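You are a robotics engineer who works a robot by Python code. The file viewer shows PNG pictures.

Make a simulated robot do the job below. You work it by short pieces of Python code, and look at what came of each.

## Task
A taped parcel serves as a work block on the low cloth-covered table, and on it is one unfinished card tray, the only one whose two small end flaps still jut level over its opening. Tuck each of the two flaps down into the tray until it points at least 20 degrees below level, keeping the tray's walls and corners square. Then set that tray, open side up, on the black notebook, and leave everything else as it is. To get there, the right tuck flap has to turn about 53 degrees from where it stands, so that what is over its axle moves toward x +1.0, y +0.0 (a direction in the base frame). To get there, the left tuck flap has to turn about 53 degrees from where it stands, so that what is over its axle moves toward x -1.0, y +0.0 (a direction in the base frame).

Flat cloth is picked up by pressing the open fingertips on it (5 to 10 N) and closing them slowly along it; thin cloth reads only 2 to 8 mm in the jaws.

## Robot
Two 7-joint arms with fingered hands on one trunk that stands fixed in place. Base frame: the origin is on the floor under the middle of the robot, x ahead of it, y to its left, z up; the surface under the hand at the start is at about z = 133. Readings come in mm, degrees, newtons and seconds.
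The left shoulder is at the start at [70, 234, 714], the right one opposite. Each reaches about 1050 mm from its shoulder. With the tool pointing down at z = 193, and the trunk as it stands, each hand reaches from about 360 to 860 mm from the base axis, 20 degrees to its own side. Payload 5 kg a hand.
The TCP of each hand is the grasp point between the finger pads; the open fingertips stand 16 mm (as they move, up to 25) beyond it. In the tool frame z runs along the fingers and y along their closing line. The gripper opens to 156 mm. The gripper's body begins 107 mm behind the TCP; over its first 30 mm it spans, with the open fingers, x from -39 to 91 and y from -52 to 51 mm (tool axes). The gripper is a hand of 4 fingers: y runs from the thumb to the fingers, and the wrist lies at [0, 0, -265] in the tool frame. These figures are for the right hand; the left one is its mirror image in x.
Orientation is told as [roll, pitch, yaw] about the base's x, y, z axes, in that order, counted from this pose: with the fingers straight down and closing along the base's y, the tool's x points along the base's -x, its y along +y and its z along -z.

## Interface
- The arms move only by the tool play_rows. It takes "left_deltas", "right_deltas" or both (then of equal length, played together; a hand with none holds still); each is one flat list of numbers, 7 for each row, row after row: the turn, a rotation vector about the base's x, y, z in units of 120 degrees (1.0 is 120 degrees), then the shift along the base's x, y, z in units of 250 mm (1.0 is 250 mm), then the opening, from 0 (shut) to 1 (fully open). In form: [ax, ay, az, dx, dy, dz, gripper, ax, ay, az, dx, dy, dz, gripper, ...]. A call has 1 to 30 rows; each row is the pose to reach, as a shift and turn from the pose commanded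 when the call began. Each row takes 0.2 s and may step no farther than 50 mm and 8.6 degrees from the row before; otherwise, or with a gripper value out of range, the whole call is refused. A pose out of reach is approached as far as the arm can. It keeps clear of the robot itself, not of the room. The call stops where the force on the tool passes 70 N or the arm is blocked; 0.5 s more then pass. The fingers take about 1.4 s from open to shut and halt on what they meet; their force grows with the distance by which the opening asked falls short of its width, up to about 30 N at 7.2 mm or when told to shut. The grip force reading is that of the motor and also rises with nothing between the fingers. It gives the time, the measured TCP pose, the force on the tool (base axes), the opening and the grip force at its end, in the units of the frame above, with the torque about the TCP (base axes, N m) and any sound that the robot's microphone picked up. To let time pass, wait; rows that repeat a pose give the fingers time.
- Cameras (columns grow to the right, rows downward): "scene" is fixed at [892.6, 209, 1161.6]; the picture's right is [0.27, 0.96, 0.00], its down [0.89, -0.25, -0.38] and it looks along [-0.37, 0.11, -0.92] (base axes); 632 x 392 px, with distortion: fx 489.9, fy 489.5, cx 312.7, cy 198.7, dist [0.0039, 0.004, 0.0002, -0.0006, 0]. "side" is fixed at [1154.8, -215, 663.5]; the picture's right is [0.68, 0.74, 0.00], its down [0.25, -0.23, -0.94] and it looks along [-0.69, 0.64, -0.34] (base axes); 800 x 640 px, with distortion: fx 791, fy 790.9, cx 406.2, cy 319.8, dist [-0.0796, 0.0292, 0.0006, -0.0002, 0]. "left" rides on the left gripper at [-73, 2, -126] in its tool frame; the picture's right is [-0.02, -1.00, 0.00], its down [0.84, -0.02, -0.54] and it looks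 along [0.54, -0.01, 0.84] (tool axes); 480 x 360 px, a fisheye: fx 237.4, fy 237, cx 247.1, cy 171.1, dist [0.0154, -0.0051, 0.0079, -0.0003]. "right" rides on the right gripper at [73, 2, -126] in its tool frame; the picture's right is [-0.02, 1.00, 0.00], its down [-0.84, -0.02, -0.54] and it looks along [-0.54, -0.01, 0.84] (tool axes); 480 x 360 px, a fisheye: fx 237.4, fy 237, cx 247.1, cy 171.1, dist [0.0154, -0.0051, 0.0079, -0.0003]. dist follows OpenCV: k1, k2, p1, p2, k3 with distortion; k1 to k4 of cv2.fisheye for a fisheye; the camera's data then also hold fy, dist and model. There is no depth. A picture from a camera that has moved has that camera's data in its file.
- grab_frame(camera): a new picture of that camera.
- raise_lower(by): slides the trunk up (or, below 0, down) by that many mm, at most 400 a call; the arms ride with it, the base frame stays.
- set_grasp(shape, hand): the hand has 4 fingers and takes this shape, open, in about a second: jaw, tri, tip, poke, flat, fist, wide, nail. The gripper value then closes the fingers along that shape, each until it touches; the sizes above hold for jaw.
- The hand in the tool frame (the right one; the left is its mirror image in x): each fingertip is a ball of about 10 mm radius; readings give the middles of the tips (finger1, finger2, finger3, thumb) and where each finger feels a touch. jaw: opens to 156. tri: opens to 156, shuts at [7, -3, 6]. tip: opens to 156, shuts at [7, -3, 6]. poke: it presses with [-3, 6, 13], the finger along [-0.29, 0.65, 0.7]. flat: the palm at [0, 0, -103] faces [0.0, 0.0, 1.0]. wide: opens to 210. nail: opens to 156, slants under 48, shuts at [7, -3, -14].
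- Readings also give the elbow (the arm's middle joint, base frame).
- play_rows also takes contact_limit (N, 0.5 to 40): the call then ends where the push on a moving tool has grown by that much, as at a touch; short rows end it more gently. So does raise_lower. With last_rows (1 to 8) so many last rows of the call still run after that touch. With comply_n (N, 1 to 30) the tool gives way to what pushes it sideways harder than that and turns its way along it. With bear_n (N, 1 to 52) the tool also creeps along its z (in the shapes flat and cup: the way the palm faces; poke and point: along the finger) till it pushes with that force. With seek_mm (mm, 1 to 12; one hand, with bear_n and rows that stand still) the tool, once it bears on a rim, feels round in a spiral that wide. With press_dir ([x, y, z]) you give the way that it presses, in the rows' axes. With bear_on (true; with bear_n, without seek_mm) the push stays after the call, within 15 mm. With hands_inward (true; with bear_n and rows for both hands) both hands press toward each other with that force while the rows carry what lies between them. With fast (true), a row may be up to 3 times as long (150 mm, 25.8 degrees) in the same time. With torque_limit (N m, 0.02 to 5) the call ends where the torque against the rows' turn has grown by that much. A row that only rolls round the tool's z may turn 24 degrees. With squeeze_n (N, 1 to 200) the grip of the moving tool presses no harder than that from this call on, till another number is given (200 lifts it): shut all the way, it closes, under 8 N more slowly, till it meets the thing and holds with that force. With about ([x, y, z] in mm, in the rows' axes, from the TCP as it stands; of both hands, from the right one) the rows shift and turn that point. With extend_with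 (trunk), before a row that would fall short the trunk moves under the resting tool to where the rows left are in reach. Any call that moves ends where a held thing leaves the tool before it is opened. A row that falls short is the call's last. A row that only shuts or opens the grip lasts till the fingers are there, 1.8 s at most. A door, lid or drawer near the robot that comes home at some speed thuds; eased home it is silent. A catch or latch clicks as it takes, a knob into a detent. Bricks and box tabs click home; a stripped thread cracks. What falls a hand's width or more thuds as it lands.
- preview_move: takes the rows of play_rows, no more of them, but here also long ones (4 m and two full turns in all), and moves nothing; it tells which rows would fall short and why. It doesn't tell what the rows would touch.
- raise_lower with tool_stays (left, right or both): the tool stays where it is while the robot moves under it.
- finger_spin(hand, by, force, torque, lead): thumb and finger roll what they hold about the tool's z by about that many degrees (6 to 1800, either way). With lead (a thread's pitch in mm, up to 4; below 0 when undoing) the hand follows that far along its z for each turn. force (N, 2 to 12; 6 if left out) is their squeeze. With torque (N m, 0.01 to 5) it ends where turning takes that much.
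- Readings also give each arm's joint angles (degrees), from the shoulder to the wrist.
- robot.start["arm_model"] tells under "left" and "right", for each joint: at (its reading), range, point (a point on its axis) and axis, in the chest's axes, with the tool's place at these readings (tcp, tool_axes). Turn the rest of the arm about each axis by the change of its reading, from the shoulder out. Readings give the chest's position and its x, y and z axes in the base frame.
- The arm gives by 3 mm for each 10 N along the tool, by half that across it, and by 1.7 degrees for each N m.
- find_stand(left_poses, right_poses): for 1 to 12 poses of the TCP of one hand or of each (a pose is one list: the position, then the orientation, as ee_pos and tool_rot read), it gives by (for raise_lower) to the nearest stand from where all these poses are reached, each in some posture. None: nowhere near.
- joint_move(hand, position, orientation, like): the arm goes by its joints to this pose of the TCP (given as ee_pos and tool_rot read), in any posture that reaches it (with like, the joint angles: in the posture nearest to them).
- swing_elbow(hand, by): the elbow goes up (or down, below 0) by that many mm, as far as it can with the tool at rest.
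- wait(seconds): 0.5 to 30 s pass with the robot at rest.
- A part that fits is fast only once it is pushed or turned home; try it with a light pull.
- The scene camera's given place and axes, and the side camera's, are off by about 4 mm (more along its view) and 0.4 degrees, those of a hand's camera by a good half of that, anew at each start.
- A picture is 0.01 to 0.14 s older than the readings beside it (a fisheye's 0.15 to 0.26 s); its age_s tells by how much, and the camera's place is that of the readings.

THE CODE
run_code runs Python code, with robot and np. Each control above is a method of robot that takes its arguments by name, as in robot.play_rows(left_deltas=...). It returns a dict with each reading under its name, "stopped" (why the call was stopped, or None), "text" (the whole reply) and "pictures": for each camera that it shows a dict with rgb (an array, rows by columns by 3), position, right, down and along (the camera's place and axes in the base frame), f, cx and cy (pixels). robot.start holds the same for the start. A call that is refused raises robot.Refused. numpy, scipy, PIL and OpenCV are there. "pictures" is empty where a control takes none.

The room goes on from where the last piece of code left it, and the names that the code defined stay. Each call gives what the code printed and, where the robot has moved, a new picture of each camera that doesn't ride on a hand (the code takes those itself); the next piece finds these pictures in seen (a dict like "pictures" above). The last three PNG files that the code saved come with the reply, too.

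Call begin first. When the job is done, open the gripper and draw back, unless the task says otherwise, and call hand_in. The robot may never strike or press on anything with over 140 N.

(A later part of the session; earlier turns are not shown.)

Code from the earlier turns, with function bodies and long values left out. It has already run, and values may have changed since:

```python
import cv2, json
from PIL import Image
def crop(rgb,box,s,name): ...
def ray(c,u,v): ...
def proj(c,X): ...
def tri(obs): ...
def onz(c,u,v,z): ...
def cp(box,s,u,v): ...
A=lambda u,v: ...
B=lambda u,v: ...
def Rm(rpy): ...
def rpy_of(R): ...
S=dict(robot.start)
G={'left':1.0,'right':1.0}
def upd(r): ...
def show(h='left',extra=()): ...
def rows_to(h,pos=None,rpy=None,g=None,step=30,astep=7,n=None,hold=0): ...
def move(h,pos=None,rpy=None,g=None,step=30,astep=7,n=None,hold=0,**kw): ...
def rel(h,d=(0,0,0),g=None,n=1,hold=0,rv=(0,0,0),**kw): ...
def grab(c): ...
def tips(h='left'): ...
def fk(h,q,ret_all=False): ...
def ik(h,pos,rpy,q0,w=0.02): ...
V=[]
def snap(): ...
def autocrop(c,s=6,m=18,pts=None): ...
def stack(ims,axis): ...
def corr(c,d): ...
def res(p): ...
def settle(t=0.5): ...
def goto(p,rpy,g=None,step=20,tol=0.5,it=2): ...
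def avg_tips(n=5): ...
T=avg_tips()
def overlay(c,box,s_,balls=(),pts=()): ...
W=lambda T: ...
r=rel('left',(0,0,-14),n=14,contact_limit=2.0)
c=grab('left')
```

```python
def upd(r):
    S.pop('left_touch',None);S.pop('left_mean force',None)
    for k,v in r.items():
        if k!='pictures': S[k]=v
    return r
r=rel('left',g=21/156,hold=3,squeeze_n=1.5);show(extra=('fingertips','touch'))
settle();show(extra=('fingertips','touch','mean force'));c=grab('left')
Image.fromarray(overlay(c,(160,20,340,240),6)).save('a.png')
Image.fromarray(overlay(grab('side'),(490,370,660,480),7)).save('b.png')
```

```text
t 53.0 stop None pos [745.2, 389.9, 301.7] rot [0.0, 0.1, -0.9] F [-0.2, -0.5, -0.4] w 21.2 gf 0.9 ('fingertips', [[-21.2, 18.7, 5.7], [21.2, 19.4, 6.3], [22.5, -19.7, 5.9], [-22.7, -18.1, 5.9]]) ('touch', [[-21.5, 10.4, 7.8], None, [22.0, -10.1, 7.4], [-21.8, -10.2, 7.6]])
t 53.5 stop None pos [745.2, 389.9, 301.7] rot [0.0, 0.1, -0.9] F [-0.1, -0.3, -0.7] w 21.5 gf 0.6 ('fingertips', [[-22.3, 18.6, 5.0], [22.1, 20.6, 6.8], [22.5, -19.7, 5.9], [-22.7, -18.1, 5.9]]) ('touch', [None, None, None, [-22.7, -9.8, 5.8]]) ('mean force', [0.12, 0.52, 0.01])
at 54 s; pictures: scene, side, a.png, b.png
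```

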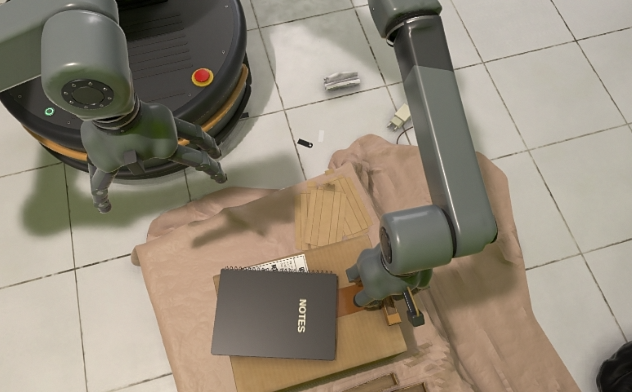

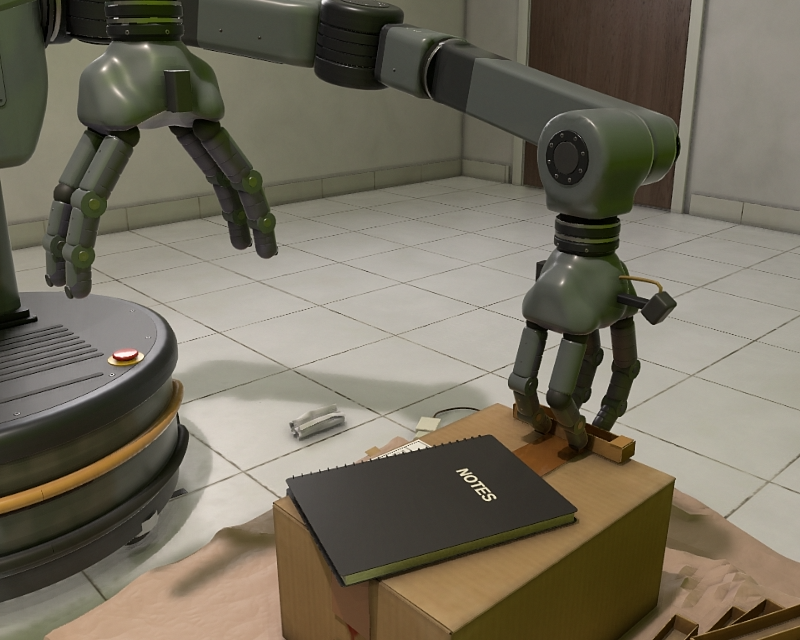

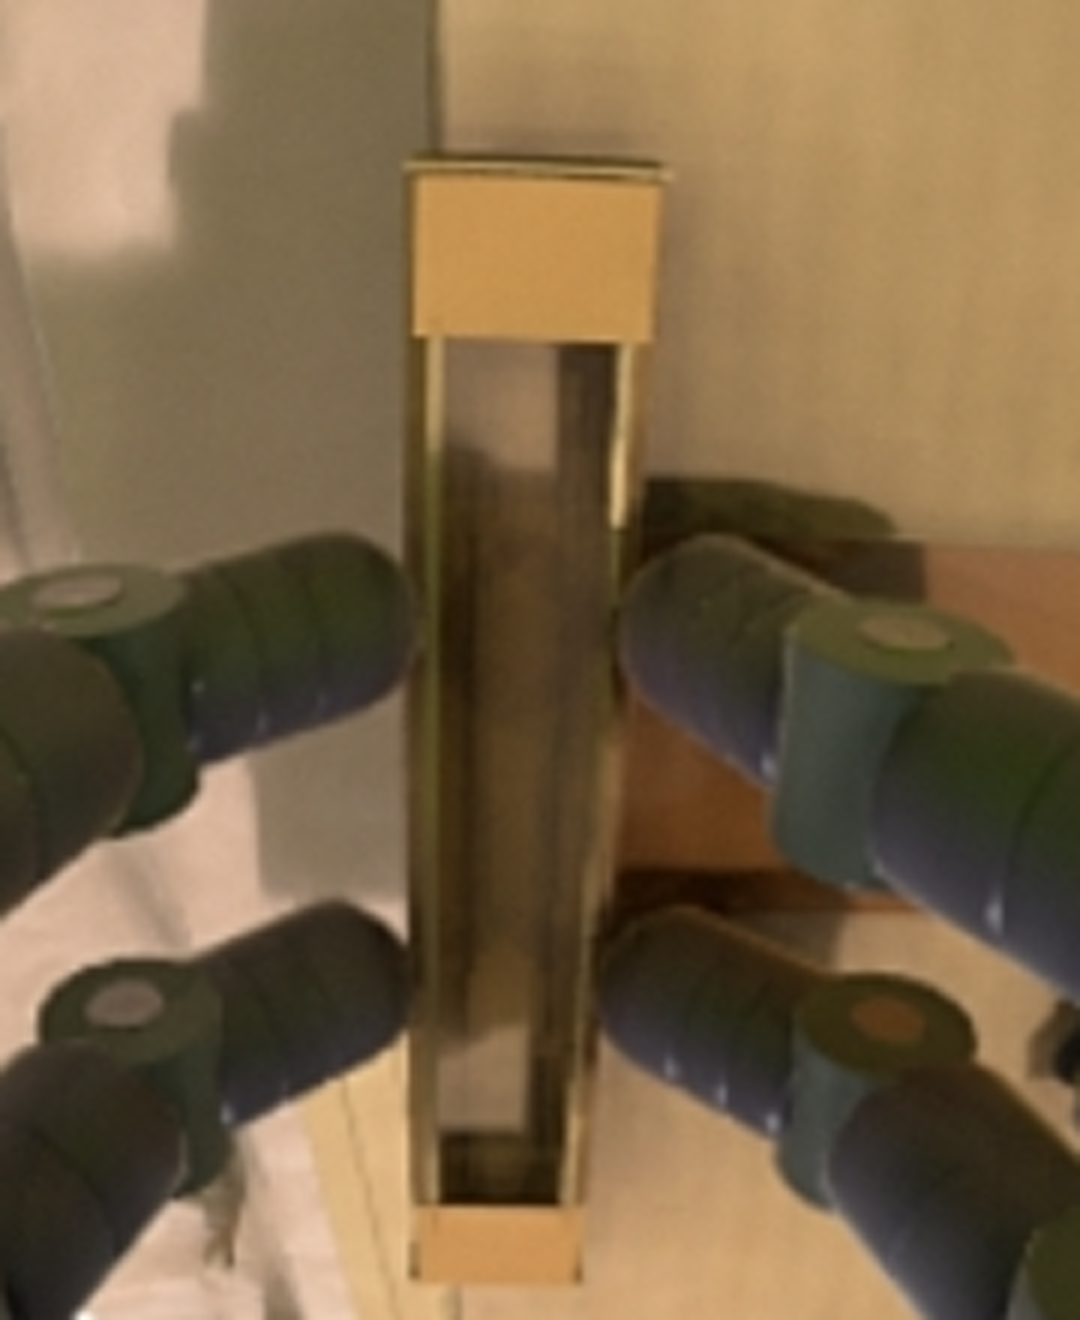

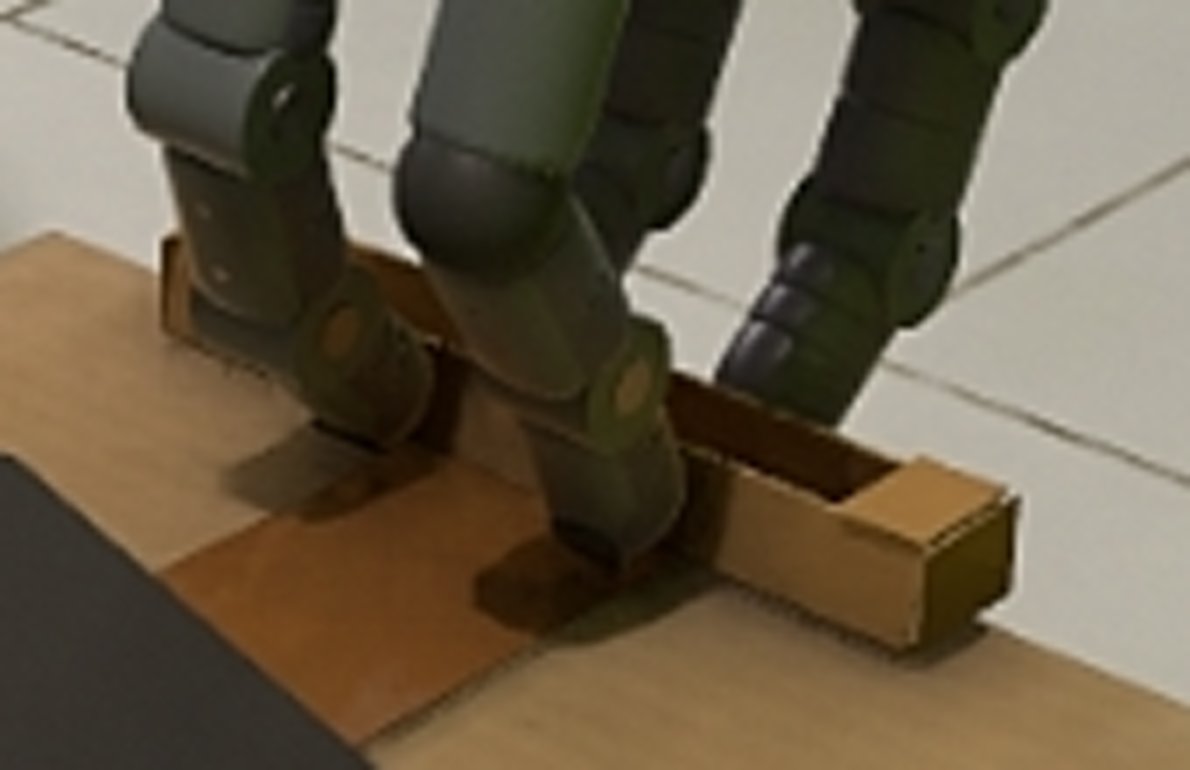

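```python
g=G['left']
rows=[]
for d in [(0,0,1.5),(0,-4,2),(0,-9,2),(0,-14,2),(0,-18,1.5),(0,-18,0),(0,-18,0)]:
    rows+=[0,0,0]+[x/250 for x in d]+[g]
upd(robot.play_rows(left_deltas=rows));show(extra=('touch',))
rel('left',g=32/156,hold=2);show(extra=('touch',))
settle();c=grab('left')
Image.fromarray(overlay(c,(160,20,340,240),6)).save('a.png')
Image.fromarray(overlay(grab('side'),(480,370,650,480),7)).save('b.png')
```

```text
t 55.1 stop None pos [743.4, 371.7, 302.8] rot [0.0, 0.1, -0.9] F [-0.1, 0.5, 0.4] w 20.9 gf 0.3 ('touch', [[-21.7, 10.7, 8.3], None, None, None])
t 56.3 stop None pos [743.4, 371.8, 302.9] rot [0.0, 0.1, -0.9] F [-0.3, 0.2, 0.5] w 33.7 gf 0.0 ('touch', None)
at 57 s; pictures: scene, side, a.png, b.png
```

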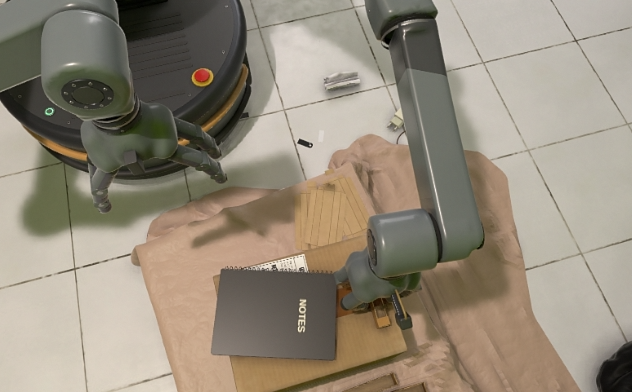

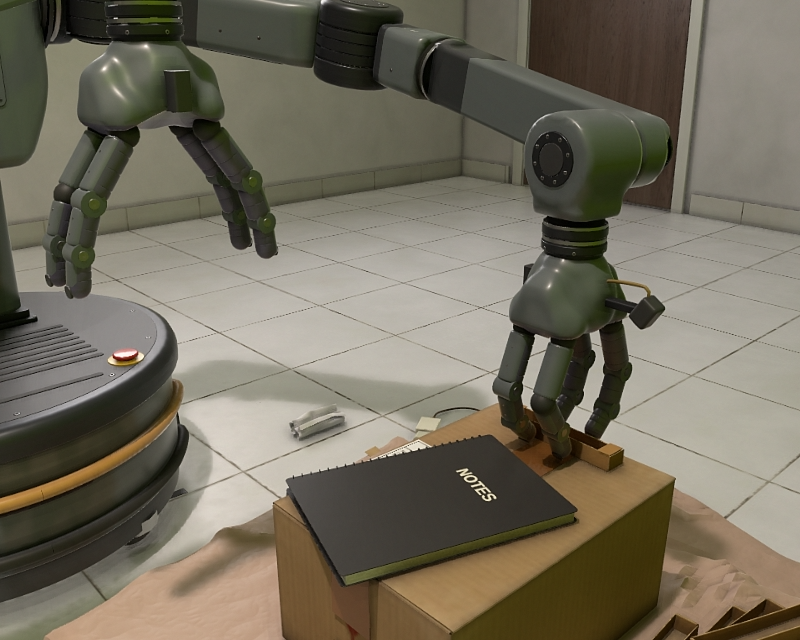

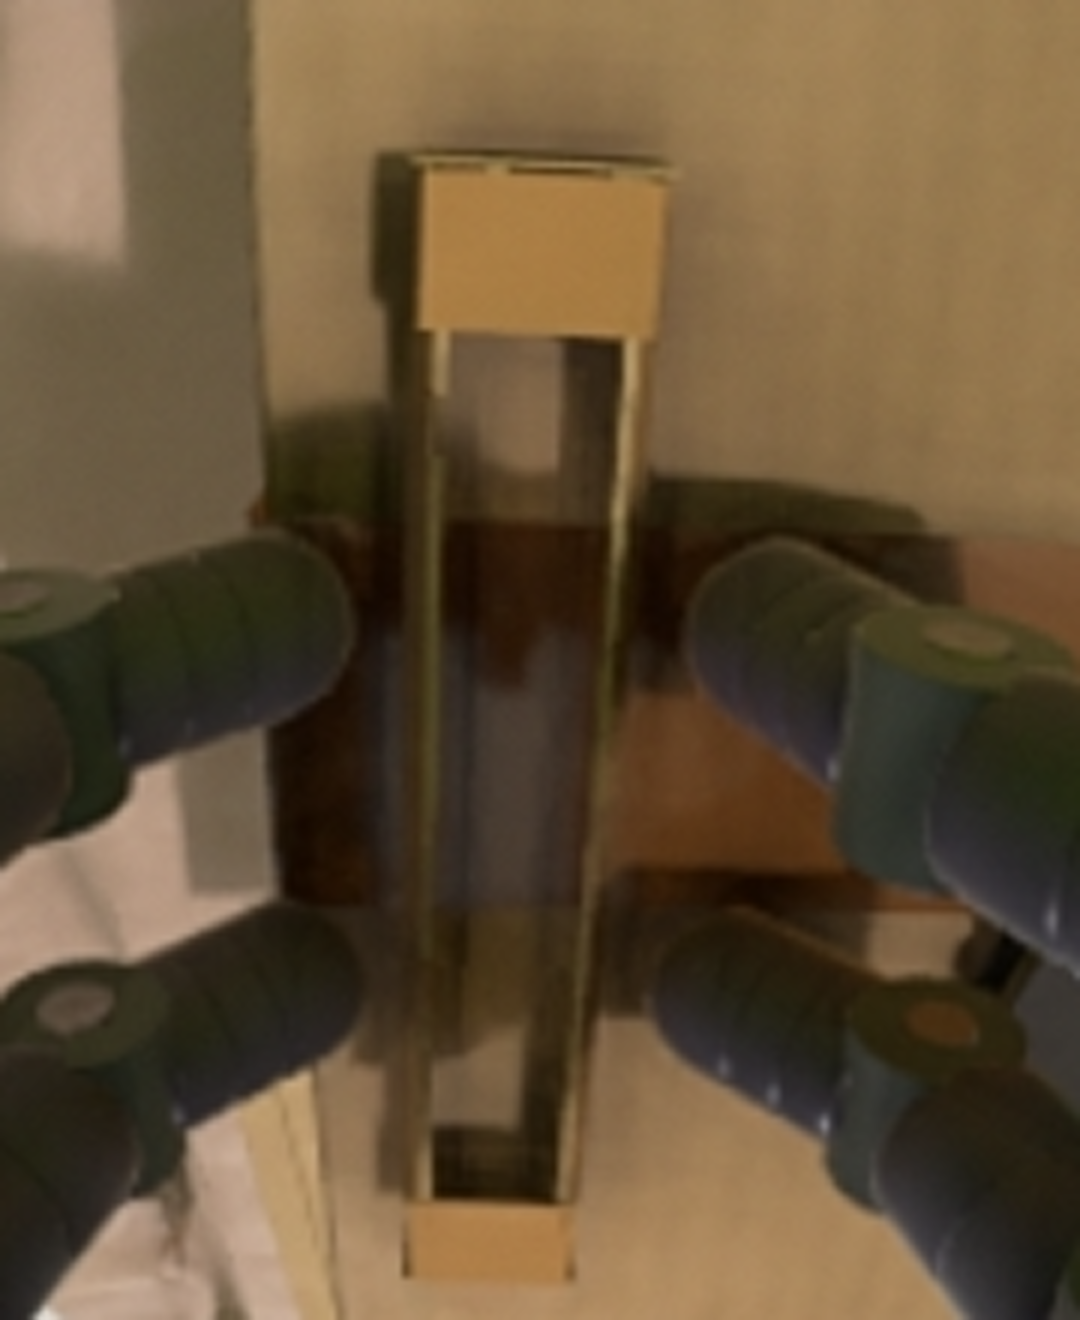

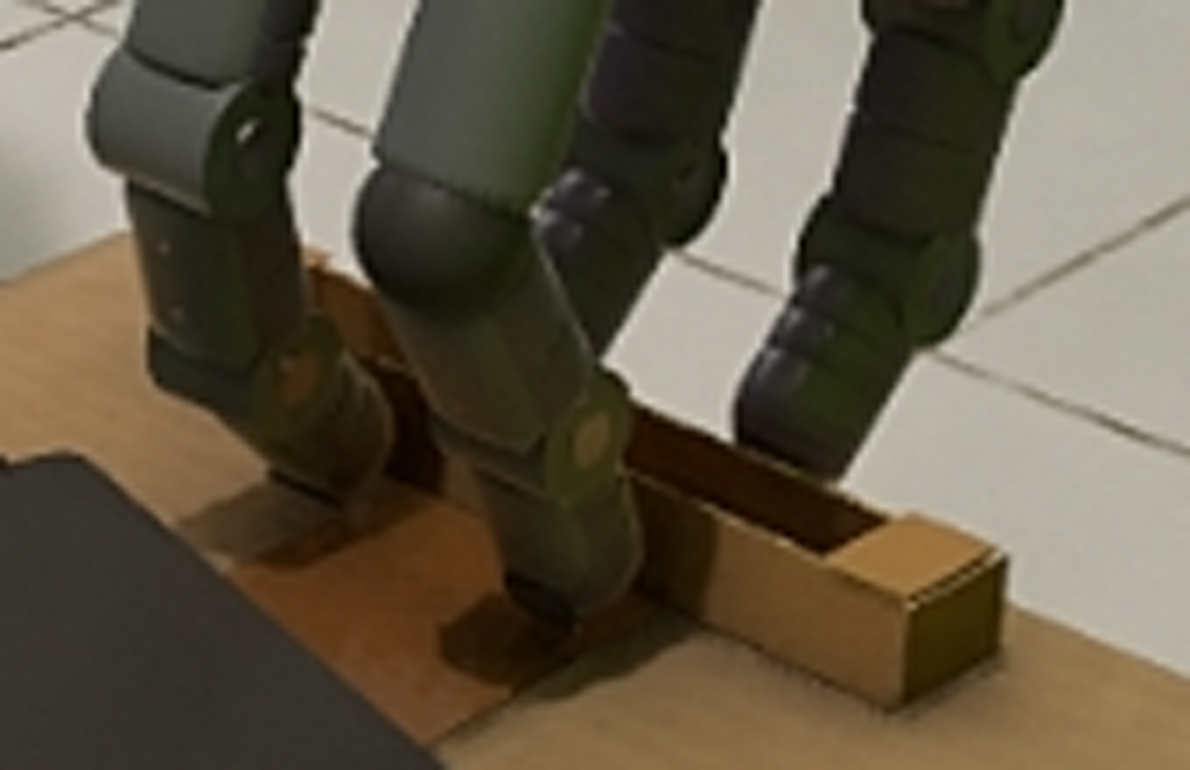

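```python
# camera correction from the symmetric fingertips
Wt=lambda p:W(np.array([p]))[0]
print([( (proj(c,Wt(p))[0]-[160,20]+.5)*6).round(0) for p in [(-22,0,6),(22,0,6)]])
D=np.array([1.1,-1.0,0,0,0,0])
print([( (proj(corr(c,D),Wt(p))[0]-[160,20]+.5)*6).round(0) for p in [(-22,0,6),(22,0,6)]])
def rect(c,z=301.,x0=660,x1=830,y0=345,y1=400,s=8,grid=True):
    xs=np.arange(x0,x1,1/s);ys=np.arange(y1,y0,-1/s)
    XX,YY=np.meshgrid(xs,ys)
    uv=proj(c,np.c_[XX.ravel(),YY.ravel(),np.full(XX.size,z)]).reshape(*XX.shape,2).astype(np.float32)
    im=cv2.remap(c['rgb'],uv[...,0],uv[...,1],cv2.INTER_CUBIC)
    raw=im.copy()
    if grid:
        for x in range(int(np.ceil(x0/10)*10),int(x1),10):
            u=int((x-x0)*s);cv2.line(im,(u,0),(u,10),(0,255,255),1);cv2.putText(im,str(x),(u-14,24),0,.4,(0,255,255),1)
        for y in range(int(np.ceil(y0/5)*5),int(y1),5):
            v=int((y1-y)*s);cv2.line(im,(0,v),(10,v),(0,255,255),1);cv2.putText(im,str(y),(12,v+4),0,.4,(0,255,255),1)
    return im
def look(t=0.5):
    settle(t);return corr(grab('left'),D)
def prof(c,xa,xb,yc,z=301.,hw=16):
    ys=np.arange(yc-hw,yc+hw,0.1);xs=np.linspace(xa,xb,12);XX,YY=np.meshgrid(xs,ys)
    uv=proj(c,np.c_[XX.ravel(),YY.ravel(),np.full(XX.size,z)]).reshape(*XX.shape,2).astype(np.float32)
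    g=cv2.remap(c['rgb'][...,1].astype(np.float32),uv[...,0],uv[...,1],cv2.INTER_CUBIC).mean(1)
    from scipy.ndimage import gaussian_filter1d as gf
    r=gf(g,3)-gf(g,10);m=len(ys)//2
    a=ys[:m-40][np.argmax(r[:m-40])];b=ys[m+40:][np.argmax(r[m+40:])]
    return round(a,1),round(b,1),'w',round(b-a,1),'c',round((a+b)/2,1)
c=corr(c,D);print(prof(c,780,790,371.5),prof(c,695,702,372))
i0=rect(c)
rel('left',(0,0,24),n=3,hold=1);show()
c=look();i1=rect(c);print(prof(c,780,790,371.5),prof(c,695,702,372))
rel('left',g=0,hold=6);show(extra=('fingertips','touch'))
c=look();i2=rect(c)
Image.fromarray(np.vstack([i0,i1,i2])).save('a.png')
Image.fromarray(overlay(grab('side'),(480,370,650,480),7)).save('b.png')
Image.fromarray(overlay(c,(160,20,340,240),5)).save('c.png')
```

```text
[array([528., 621.]), array([518., 984.])]
[array([517., 631.]), array([508., 993.])]
(np.float64(361.9), np.float64(378.9), 'w', np.float64(17.0), 'c', np.float64(370.4)) (np.float64(365.2), np.float64(382.0), 'w', np.float64(16.8), 'c', np.float64(373.6))
t 57.8 stop None pos [744.4, 372.1, 326.1] rot [0.0, 0.0, -0.9] F [0.2, 0.5, 0.1] w 33.7 gf 0.0
(np.float64(362.6), np.float64(379.5), 'w', np.float64(16.9), 'c', np.float64(371.1)) (np.float64(366.1), np.float64(383.0), 'w', np.float64(16.9), 'c', np.float64(374.6))
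t 61.0 stop None pos [744.4, 372.1, 325.9] rot [0.0, 0.1, -0.9] F [0.2, 0.9, -0.7] w 0.0 gf 1.3 ('fingertips', [[-22.5, 10.5, 5.8], [21.8, 8.9, 6.3], [21.5, -7.9, 6.8], [-22.3, -5.8, 6.5]]) ('touch', None)
at 62 s; pictures: scene, side, a.png, b.png, c.png
```

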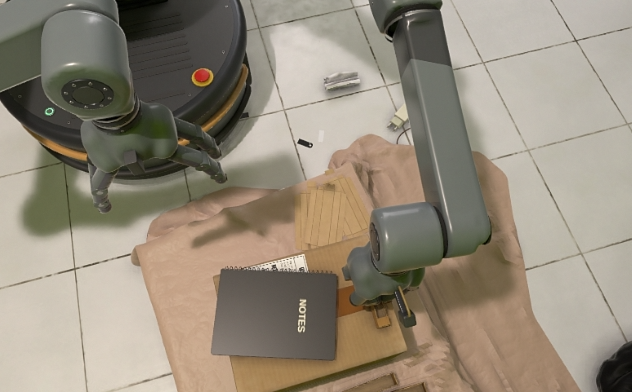

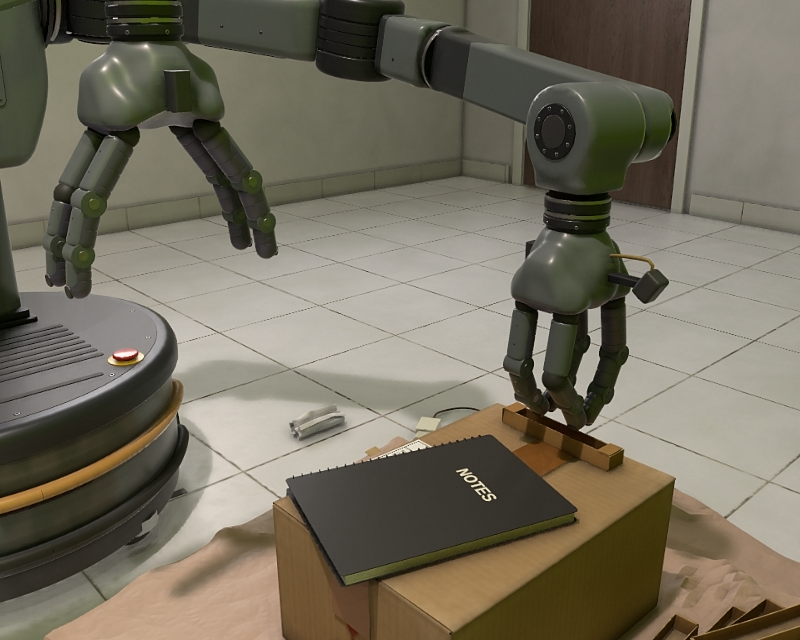

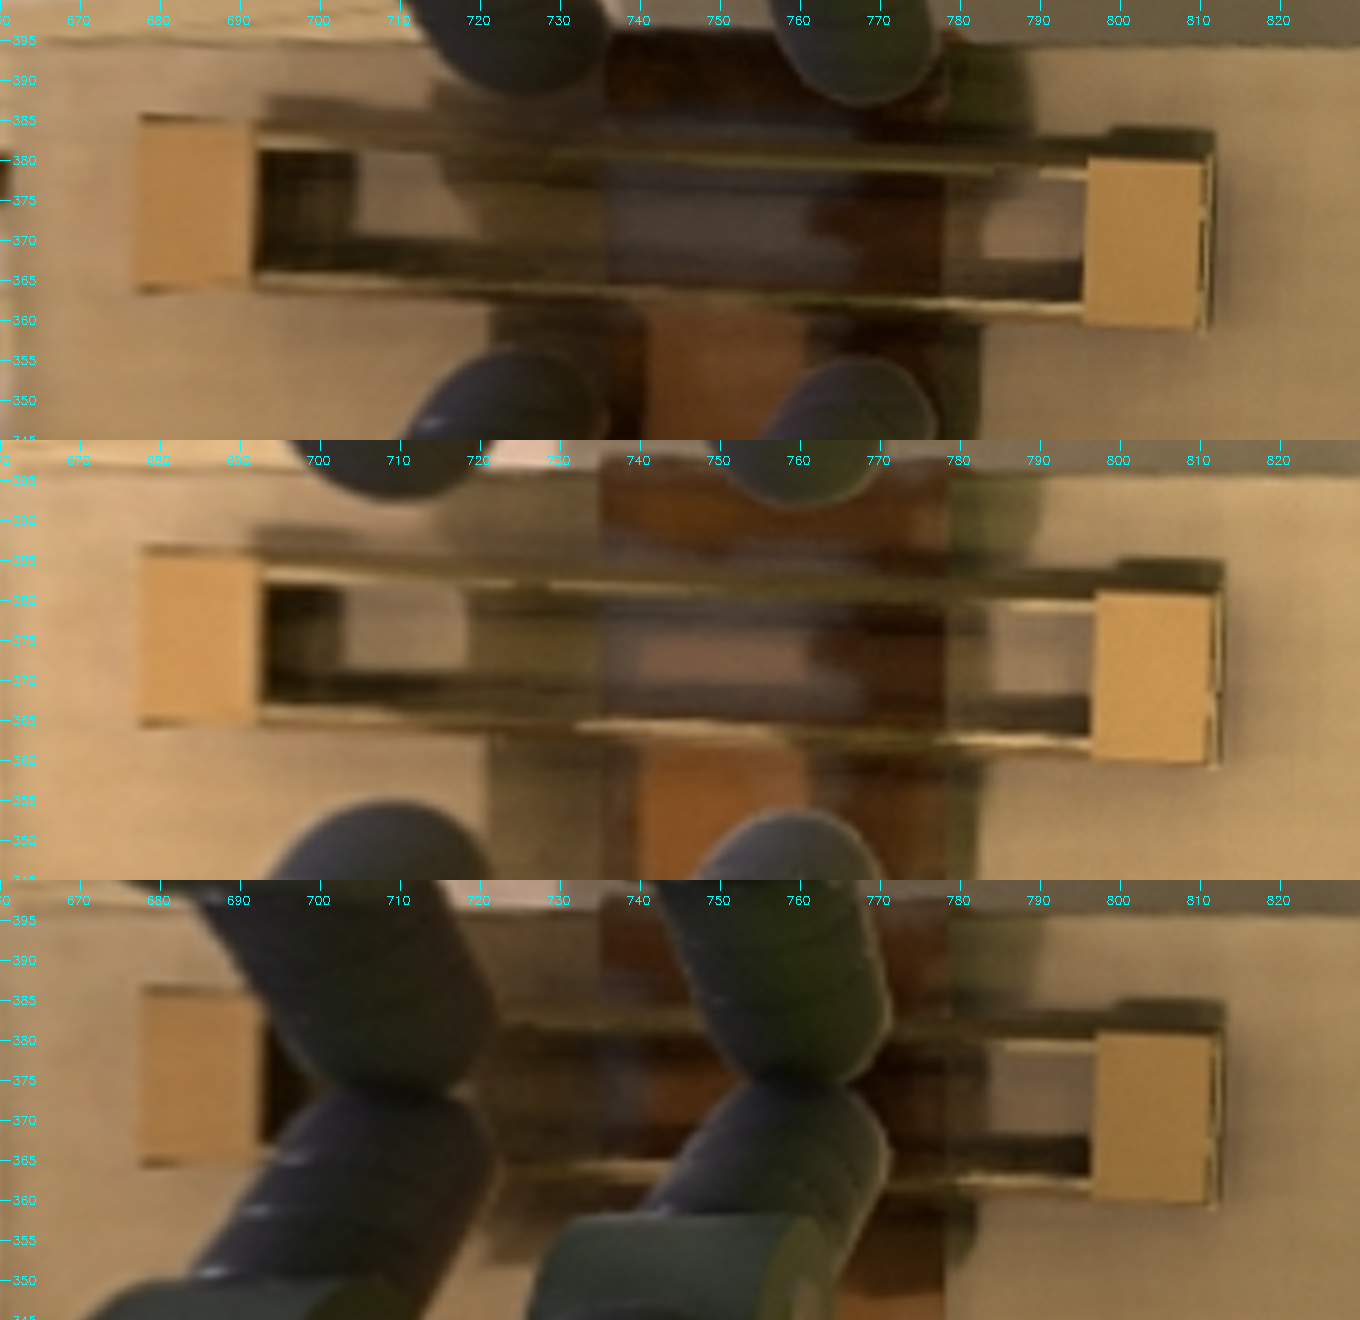

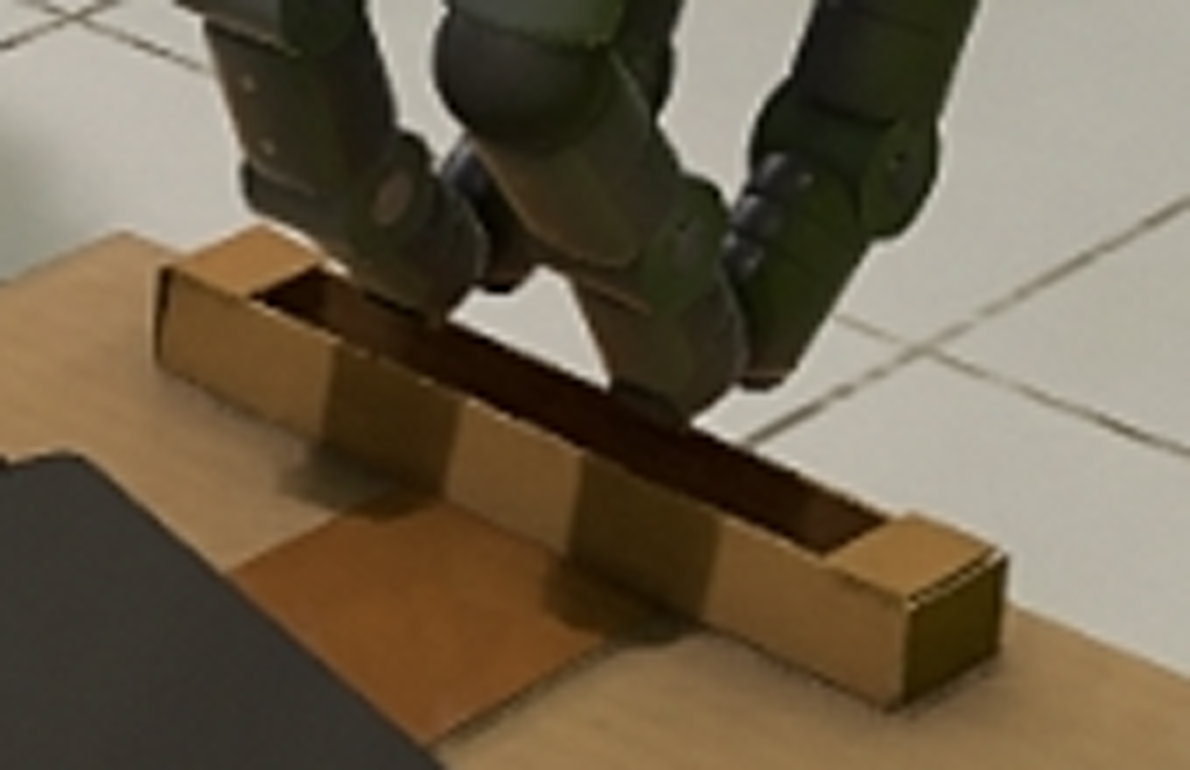

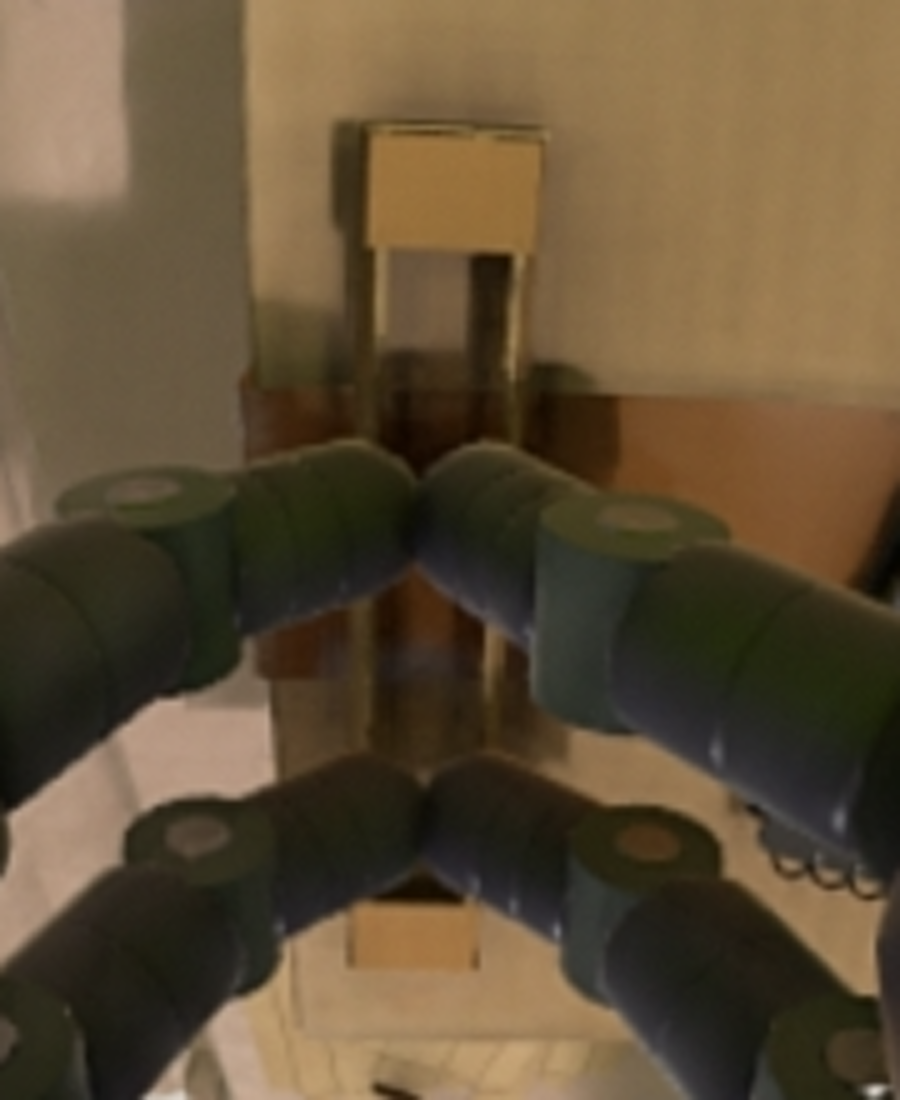

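```python
print('orig',prof(corr(V[2],D),780,790,390),prof(corr(V[2],D),697,704,391))
rel('left',g=1.5/156,hold=3)
goto((744.4,372.7,322),(0,0,-2.3));show(extra=('fingertips','touch'))
def toolframe_report(c):
    a=prof(c,780,790,371.2);print('rim',a)
c=look();toolframe_report(c);show(extra=('fingertips','touch'))
Image.fromarray(rect(c)).save('a.png')
Image.fromarray(overlay(grab('side'),(480,370,650,480),7)).save('b.png')
Image.fromarray(overlay(c,(160,20,340,240),5)).save('c.png')
```

```text
orig (np.float64(377.5), np.float64(400.9), 'w', np.float64(23.4), 'c', np.float64(389.2)) (np.float64(378.6), np.float64(402.2), 'w', np.float64(23.6), 'c', np.float64(390.4))
t 69.1 stop None pos [744.6, 373.2, 322.2] rot [0.0, 0.1, -2.3] F [0.3, -0.2, 0.2] w 0.0 gf 1.4 ('fingertips', [[-22.5, 10.5, 5.8], [21.8, 8.9, 6.3], [21.5, -7.9, 6.8], [-22.3, -5.8, 6.5]]) ('touch', None)
rim (np.float64(362.3), np.float64(379.2), 'w', np.float64(16.9), 'c', np.float64(370.8))
t 69.6 stop None pos [744.5, 373.0, 322.2] rot [0.0, 0.2, -2.4] F [0.0, 0.3, -0.2] w 0.0 gf 1.3 ('fingertips', [[-22.5, 10.5, 5.8], [21.8, 8.9, 6.3], [21.5, -7.9, 6.8], [-22.3, -5.8, 6.5]]) ('touch', None)
at 70 s; pictures: scene, side, a.png, b.png, c.png
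```

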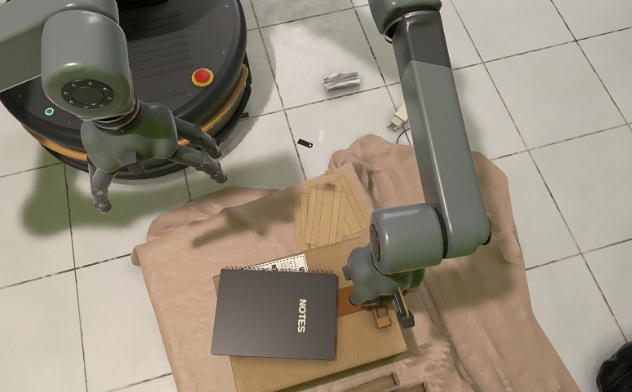

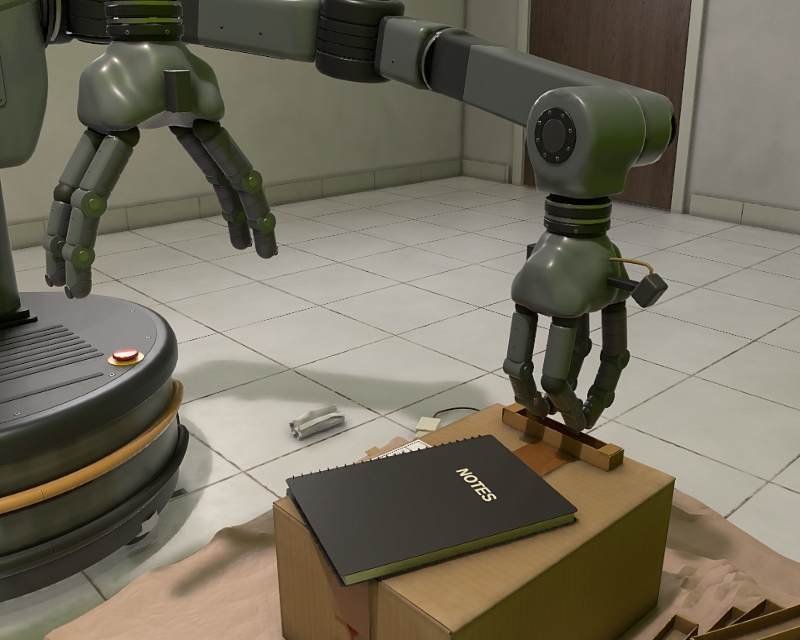

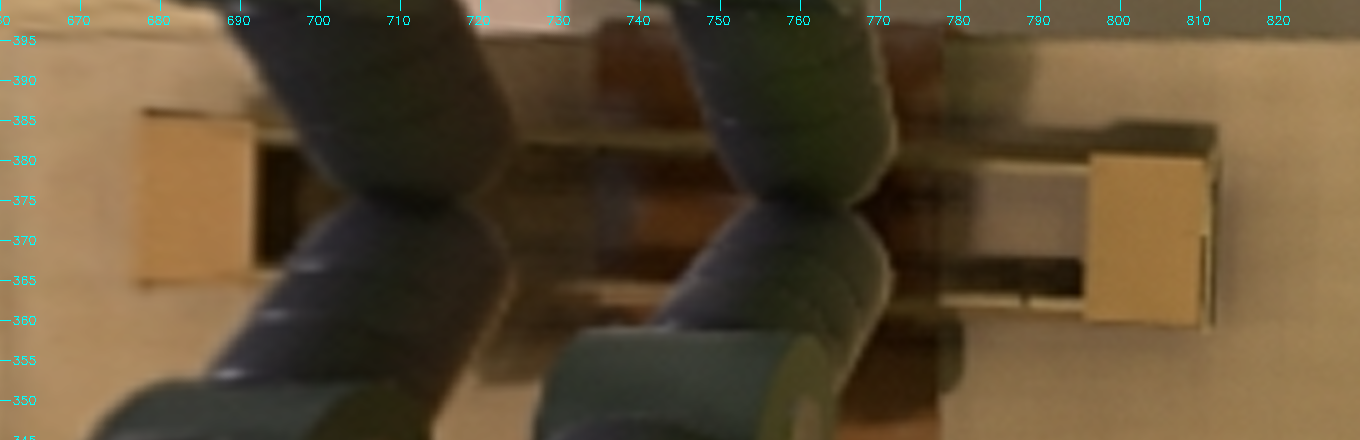

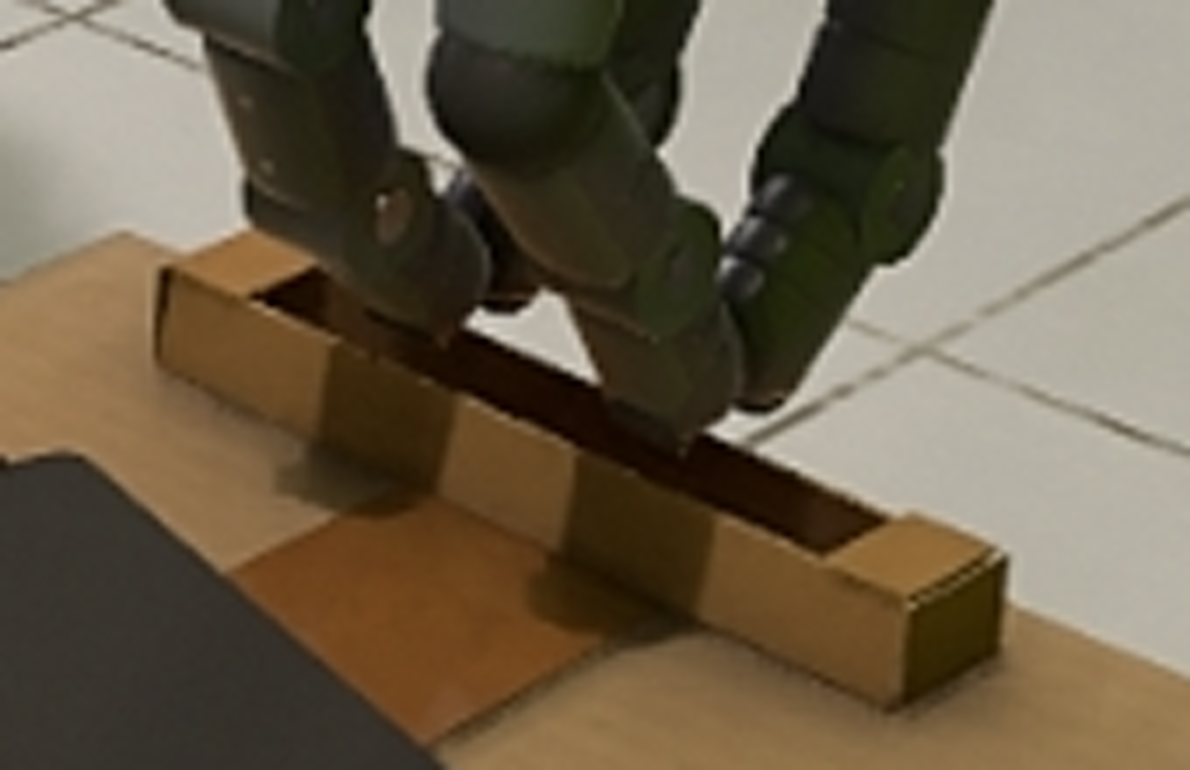

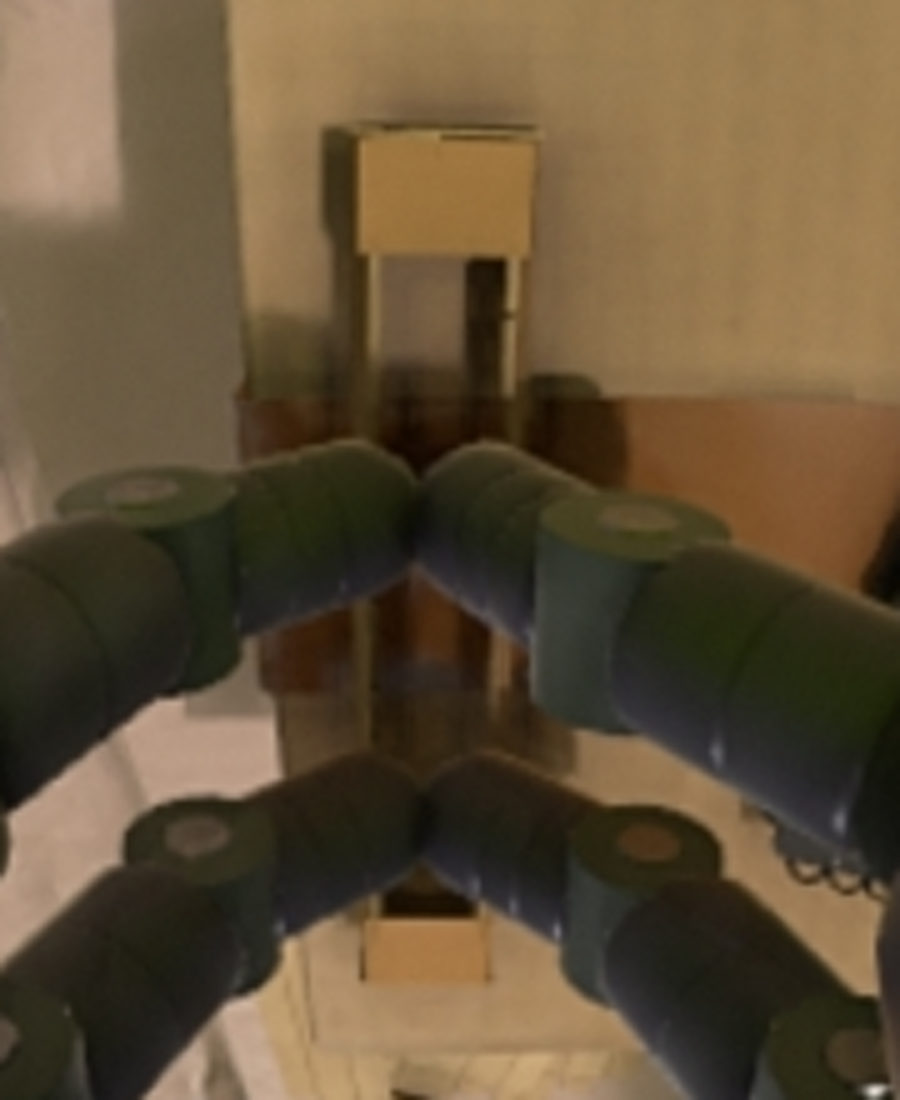

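```python
rel('left',(0,0,15),g=8/156,n=2,hold=2);show(extra=('fingertips',))
move('left',(750,235,335),(0,0,-2.3),g=4/156,hold=1);show(extra=('fingertips',))
move('left',(750,235,320),(0,0,-2.3),hold=1);show(extra=('fingertips',))
r=rel('left',(0,0,-12),n=12,contact_limit=2.5);show(extra=('fingertips','touch'))
for k in range(4):
    settle();show(extra=('touch','mean force'))
c=look()
Image.fromarray(overlay(c,(160,20,340,240),5)).save('c.png')
```

```text
t 70.5 stop None pos [744.1, 373.7, 336.9] rot [0.0, 0.2, -2.4] F [-0.4, 0.3, -0.3] w 8.9 gf 0.0 ('fingertips', [[-22.0, 12.3, 6.8], [22.5, 12.4, 6.4], [21.9, -12.5, 6.1], [-22.3, -14.3, 6.9]])
t 72.0 stop None pos [751.5, 234.7, 336.8] rot [0.1, 0.2, -2.4] F [0.5, 0.3, 0.7] w 8.2 gf 1.4 ('fingertips', [[-22.1, 12.4, 4.8], [22.2, 10.4, 4.4], [21.8, -11.5, 5.2], [-22.8, -12.2, 5.7]])
t 72.9 stop None pos [749.6, 235.2, 319.1] rot [-0.1, -0.5, -1.9] F [0.4, 0.2, -0.5] w 8.2 gf 1.6 ('fingertips', [[-22.1, 12.4, 4.8], [22.2, 10.4, 4.4], [21.8, -11.5, 5.2], [-22.8, -12.2, 5.7]])
t 75.2 stop stopped in row 9 (left hand): the force on the tool changed by as much as was asked; the commanded pose now lies on the row's line, as far along as the tool got pos [750.3, 233.3, 313.9] rot [-0.1, -0.5, -1.9] F [-0.3, 0.4, 1.0] w 8.2 gf 1.7 ('fingertips', [[-22.1, 12.4, 4.8], [22.2, 10.4, 4.4], [21.8, -11.5, 5.2], [-22.8, -12.2, 5.7]]) ('touch', [None, None, None, [-19.3, -12.8, 17.6]])
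t 75.7 stop None pos [750.3, 233.3, 313.9] rot [-0.1, -0.5, -1.9] F [0.0, -0.4, 1.3] w 8.2 gf 1.6 ('touch', [None, None, None, [-19.0, -13.2, 17.1]]) ('mean force', [-0.1, -0.44, 1.09])
t 76.3 stop None pos [750.4, 233.3, 313.9] rot [-0.1, -0.5, -1.9] F [-0.5, 0.2, 1.0] w 8.2 gf 1.3 ('touch', [None, None, None, [-18.7, -14.1, 16.2]]) ('mean force', [-0.7, 0.19, 1.32])
t 76.9 stop None pos [750.4, 233.3, 313.9] rot [-0.1, -0.5, -1.9] F [-0.5, 0.3, 0.9] w 8.2 gf 1.7 ('touch', [None, None, None, [-18.6, -12.9, 17.6]]) ('mean force', [-0.69, -0.37, 1.0])
t 77.4 stop None pos [750.4, 233.3, 313.9] rot [-0.1, -0.5, -1.9] F [-0.3, 0.6, 0.8] w 8.2 gf 1.4 ('touch', [None, None, None, [-19.1, -13.1, 16.5]]) ('mean force', [-0.37, 0.24, 0.7])
at 78 s; pictures: scene, side, c.png
```

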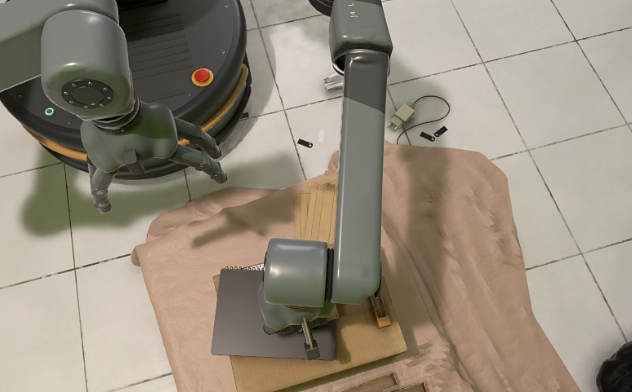

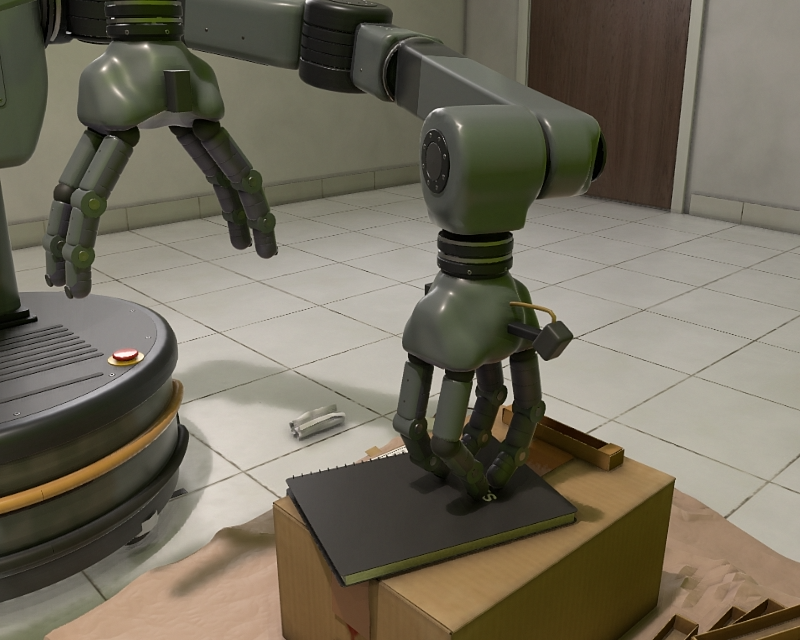

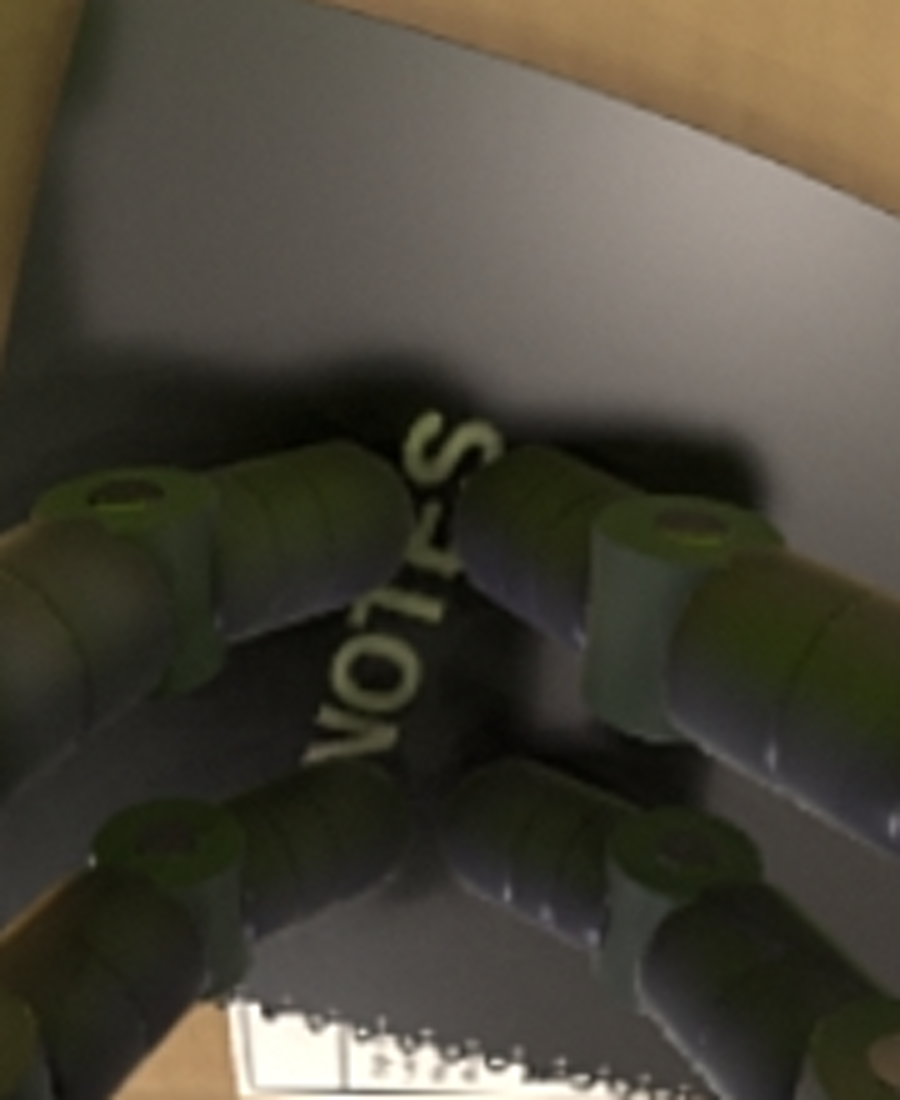

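```python
rel('left',(0,0,30),n=3,hold=1)
move('left',(745,394.6,350),(0,0,87.7),g=44/156,squeeze_n=200,hold=1);show()
goto((745.3,394.6,326),(0,0,87.7));show(extra=('fingertips',))
c=look()
print(prof(c,780,790,371),prof(c,738,750,372.5),prof(c,697,704,374.5));print(tips().round(1))
Image.fromarray(rect(c)).save('a.png')
Image.fromarray(overlay(grab('side'),(480,370,650,480),7)).save('b.png')
Image.fromarray(overlay(c,(130,100,370,260),6,tips())).save('c.png')
```

```text
t 81.9 stop None pos [744.2, 394.0, 348.2] rot [-0.2, 0.5, 87.8] F [0.6, 0.2, 0.7] w 43.7 gf 0.1
t 84.0 stop None pos [746.9, 394.3, 324.1] rot [-0.2, 0.0, 87.7] F [-0.2, 0.2, 0.0] w 43.7 gf 0.0 ('fingertips', [[-21.9, 31.8, 7.2], [22.2, 31.4, 6.0], [21.5, -31.9, 5.7], [-21.7, -30.8, 6.0]])
(np.float64(355.0), np.float64(379.4), 'w', np.float64(24.4), 'c', np.float64(367.2)) (np.float64(364.1), np.float64(381.2), 'w', np.float64(17.1), 'c', np.float64(372.7)) (np.float64(367.8), np.float64(382.3), 'w', np.float64(14.5), 'c', np.float64(375.1))
[[716.  417.3 316.9]
 [714.7 373.2 318.1]
 [777.9 371.3 318.6]
 [778.6 414.5 318.3]]
at 84 s; pictures: scene, side, a.png, b.png, c.png
```

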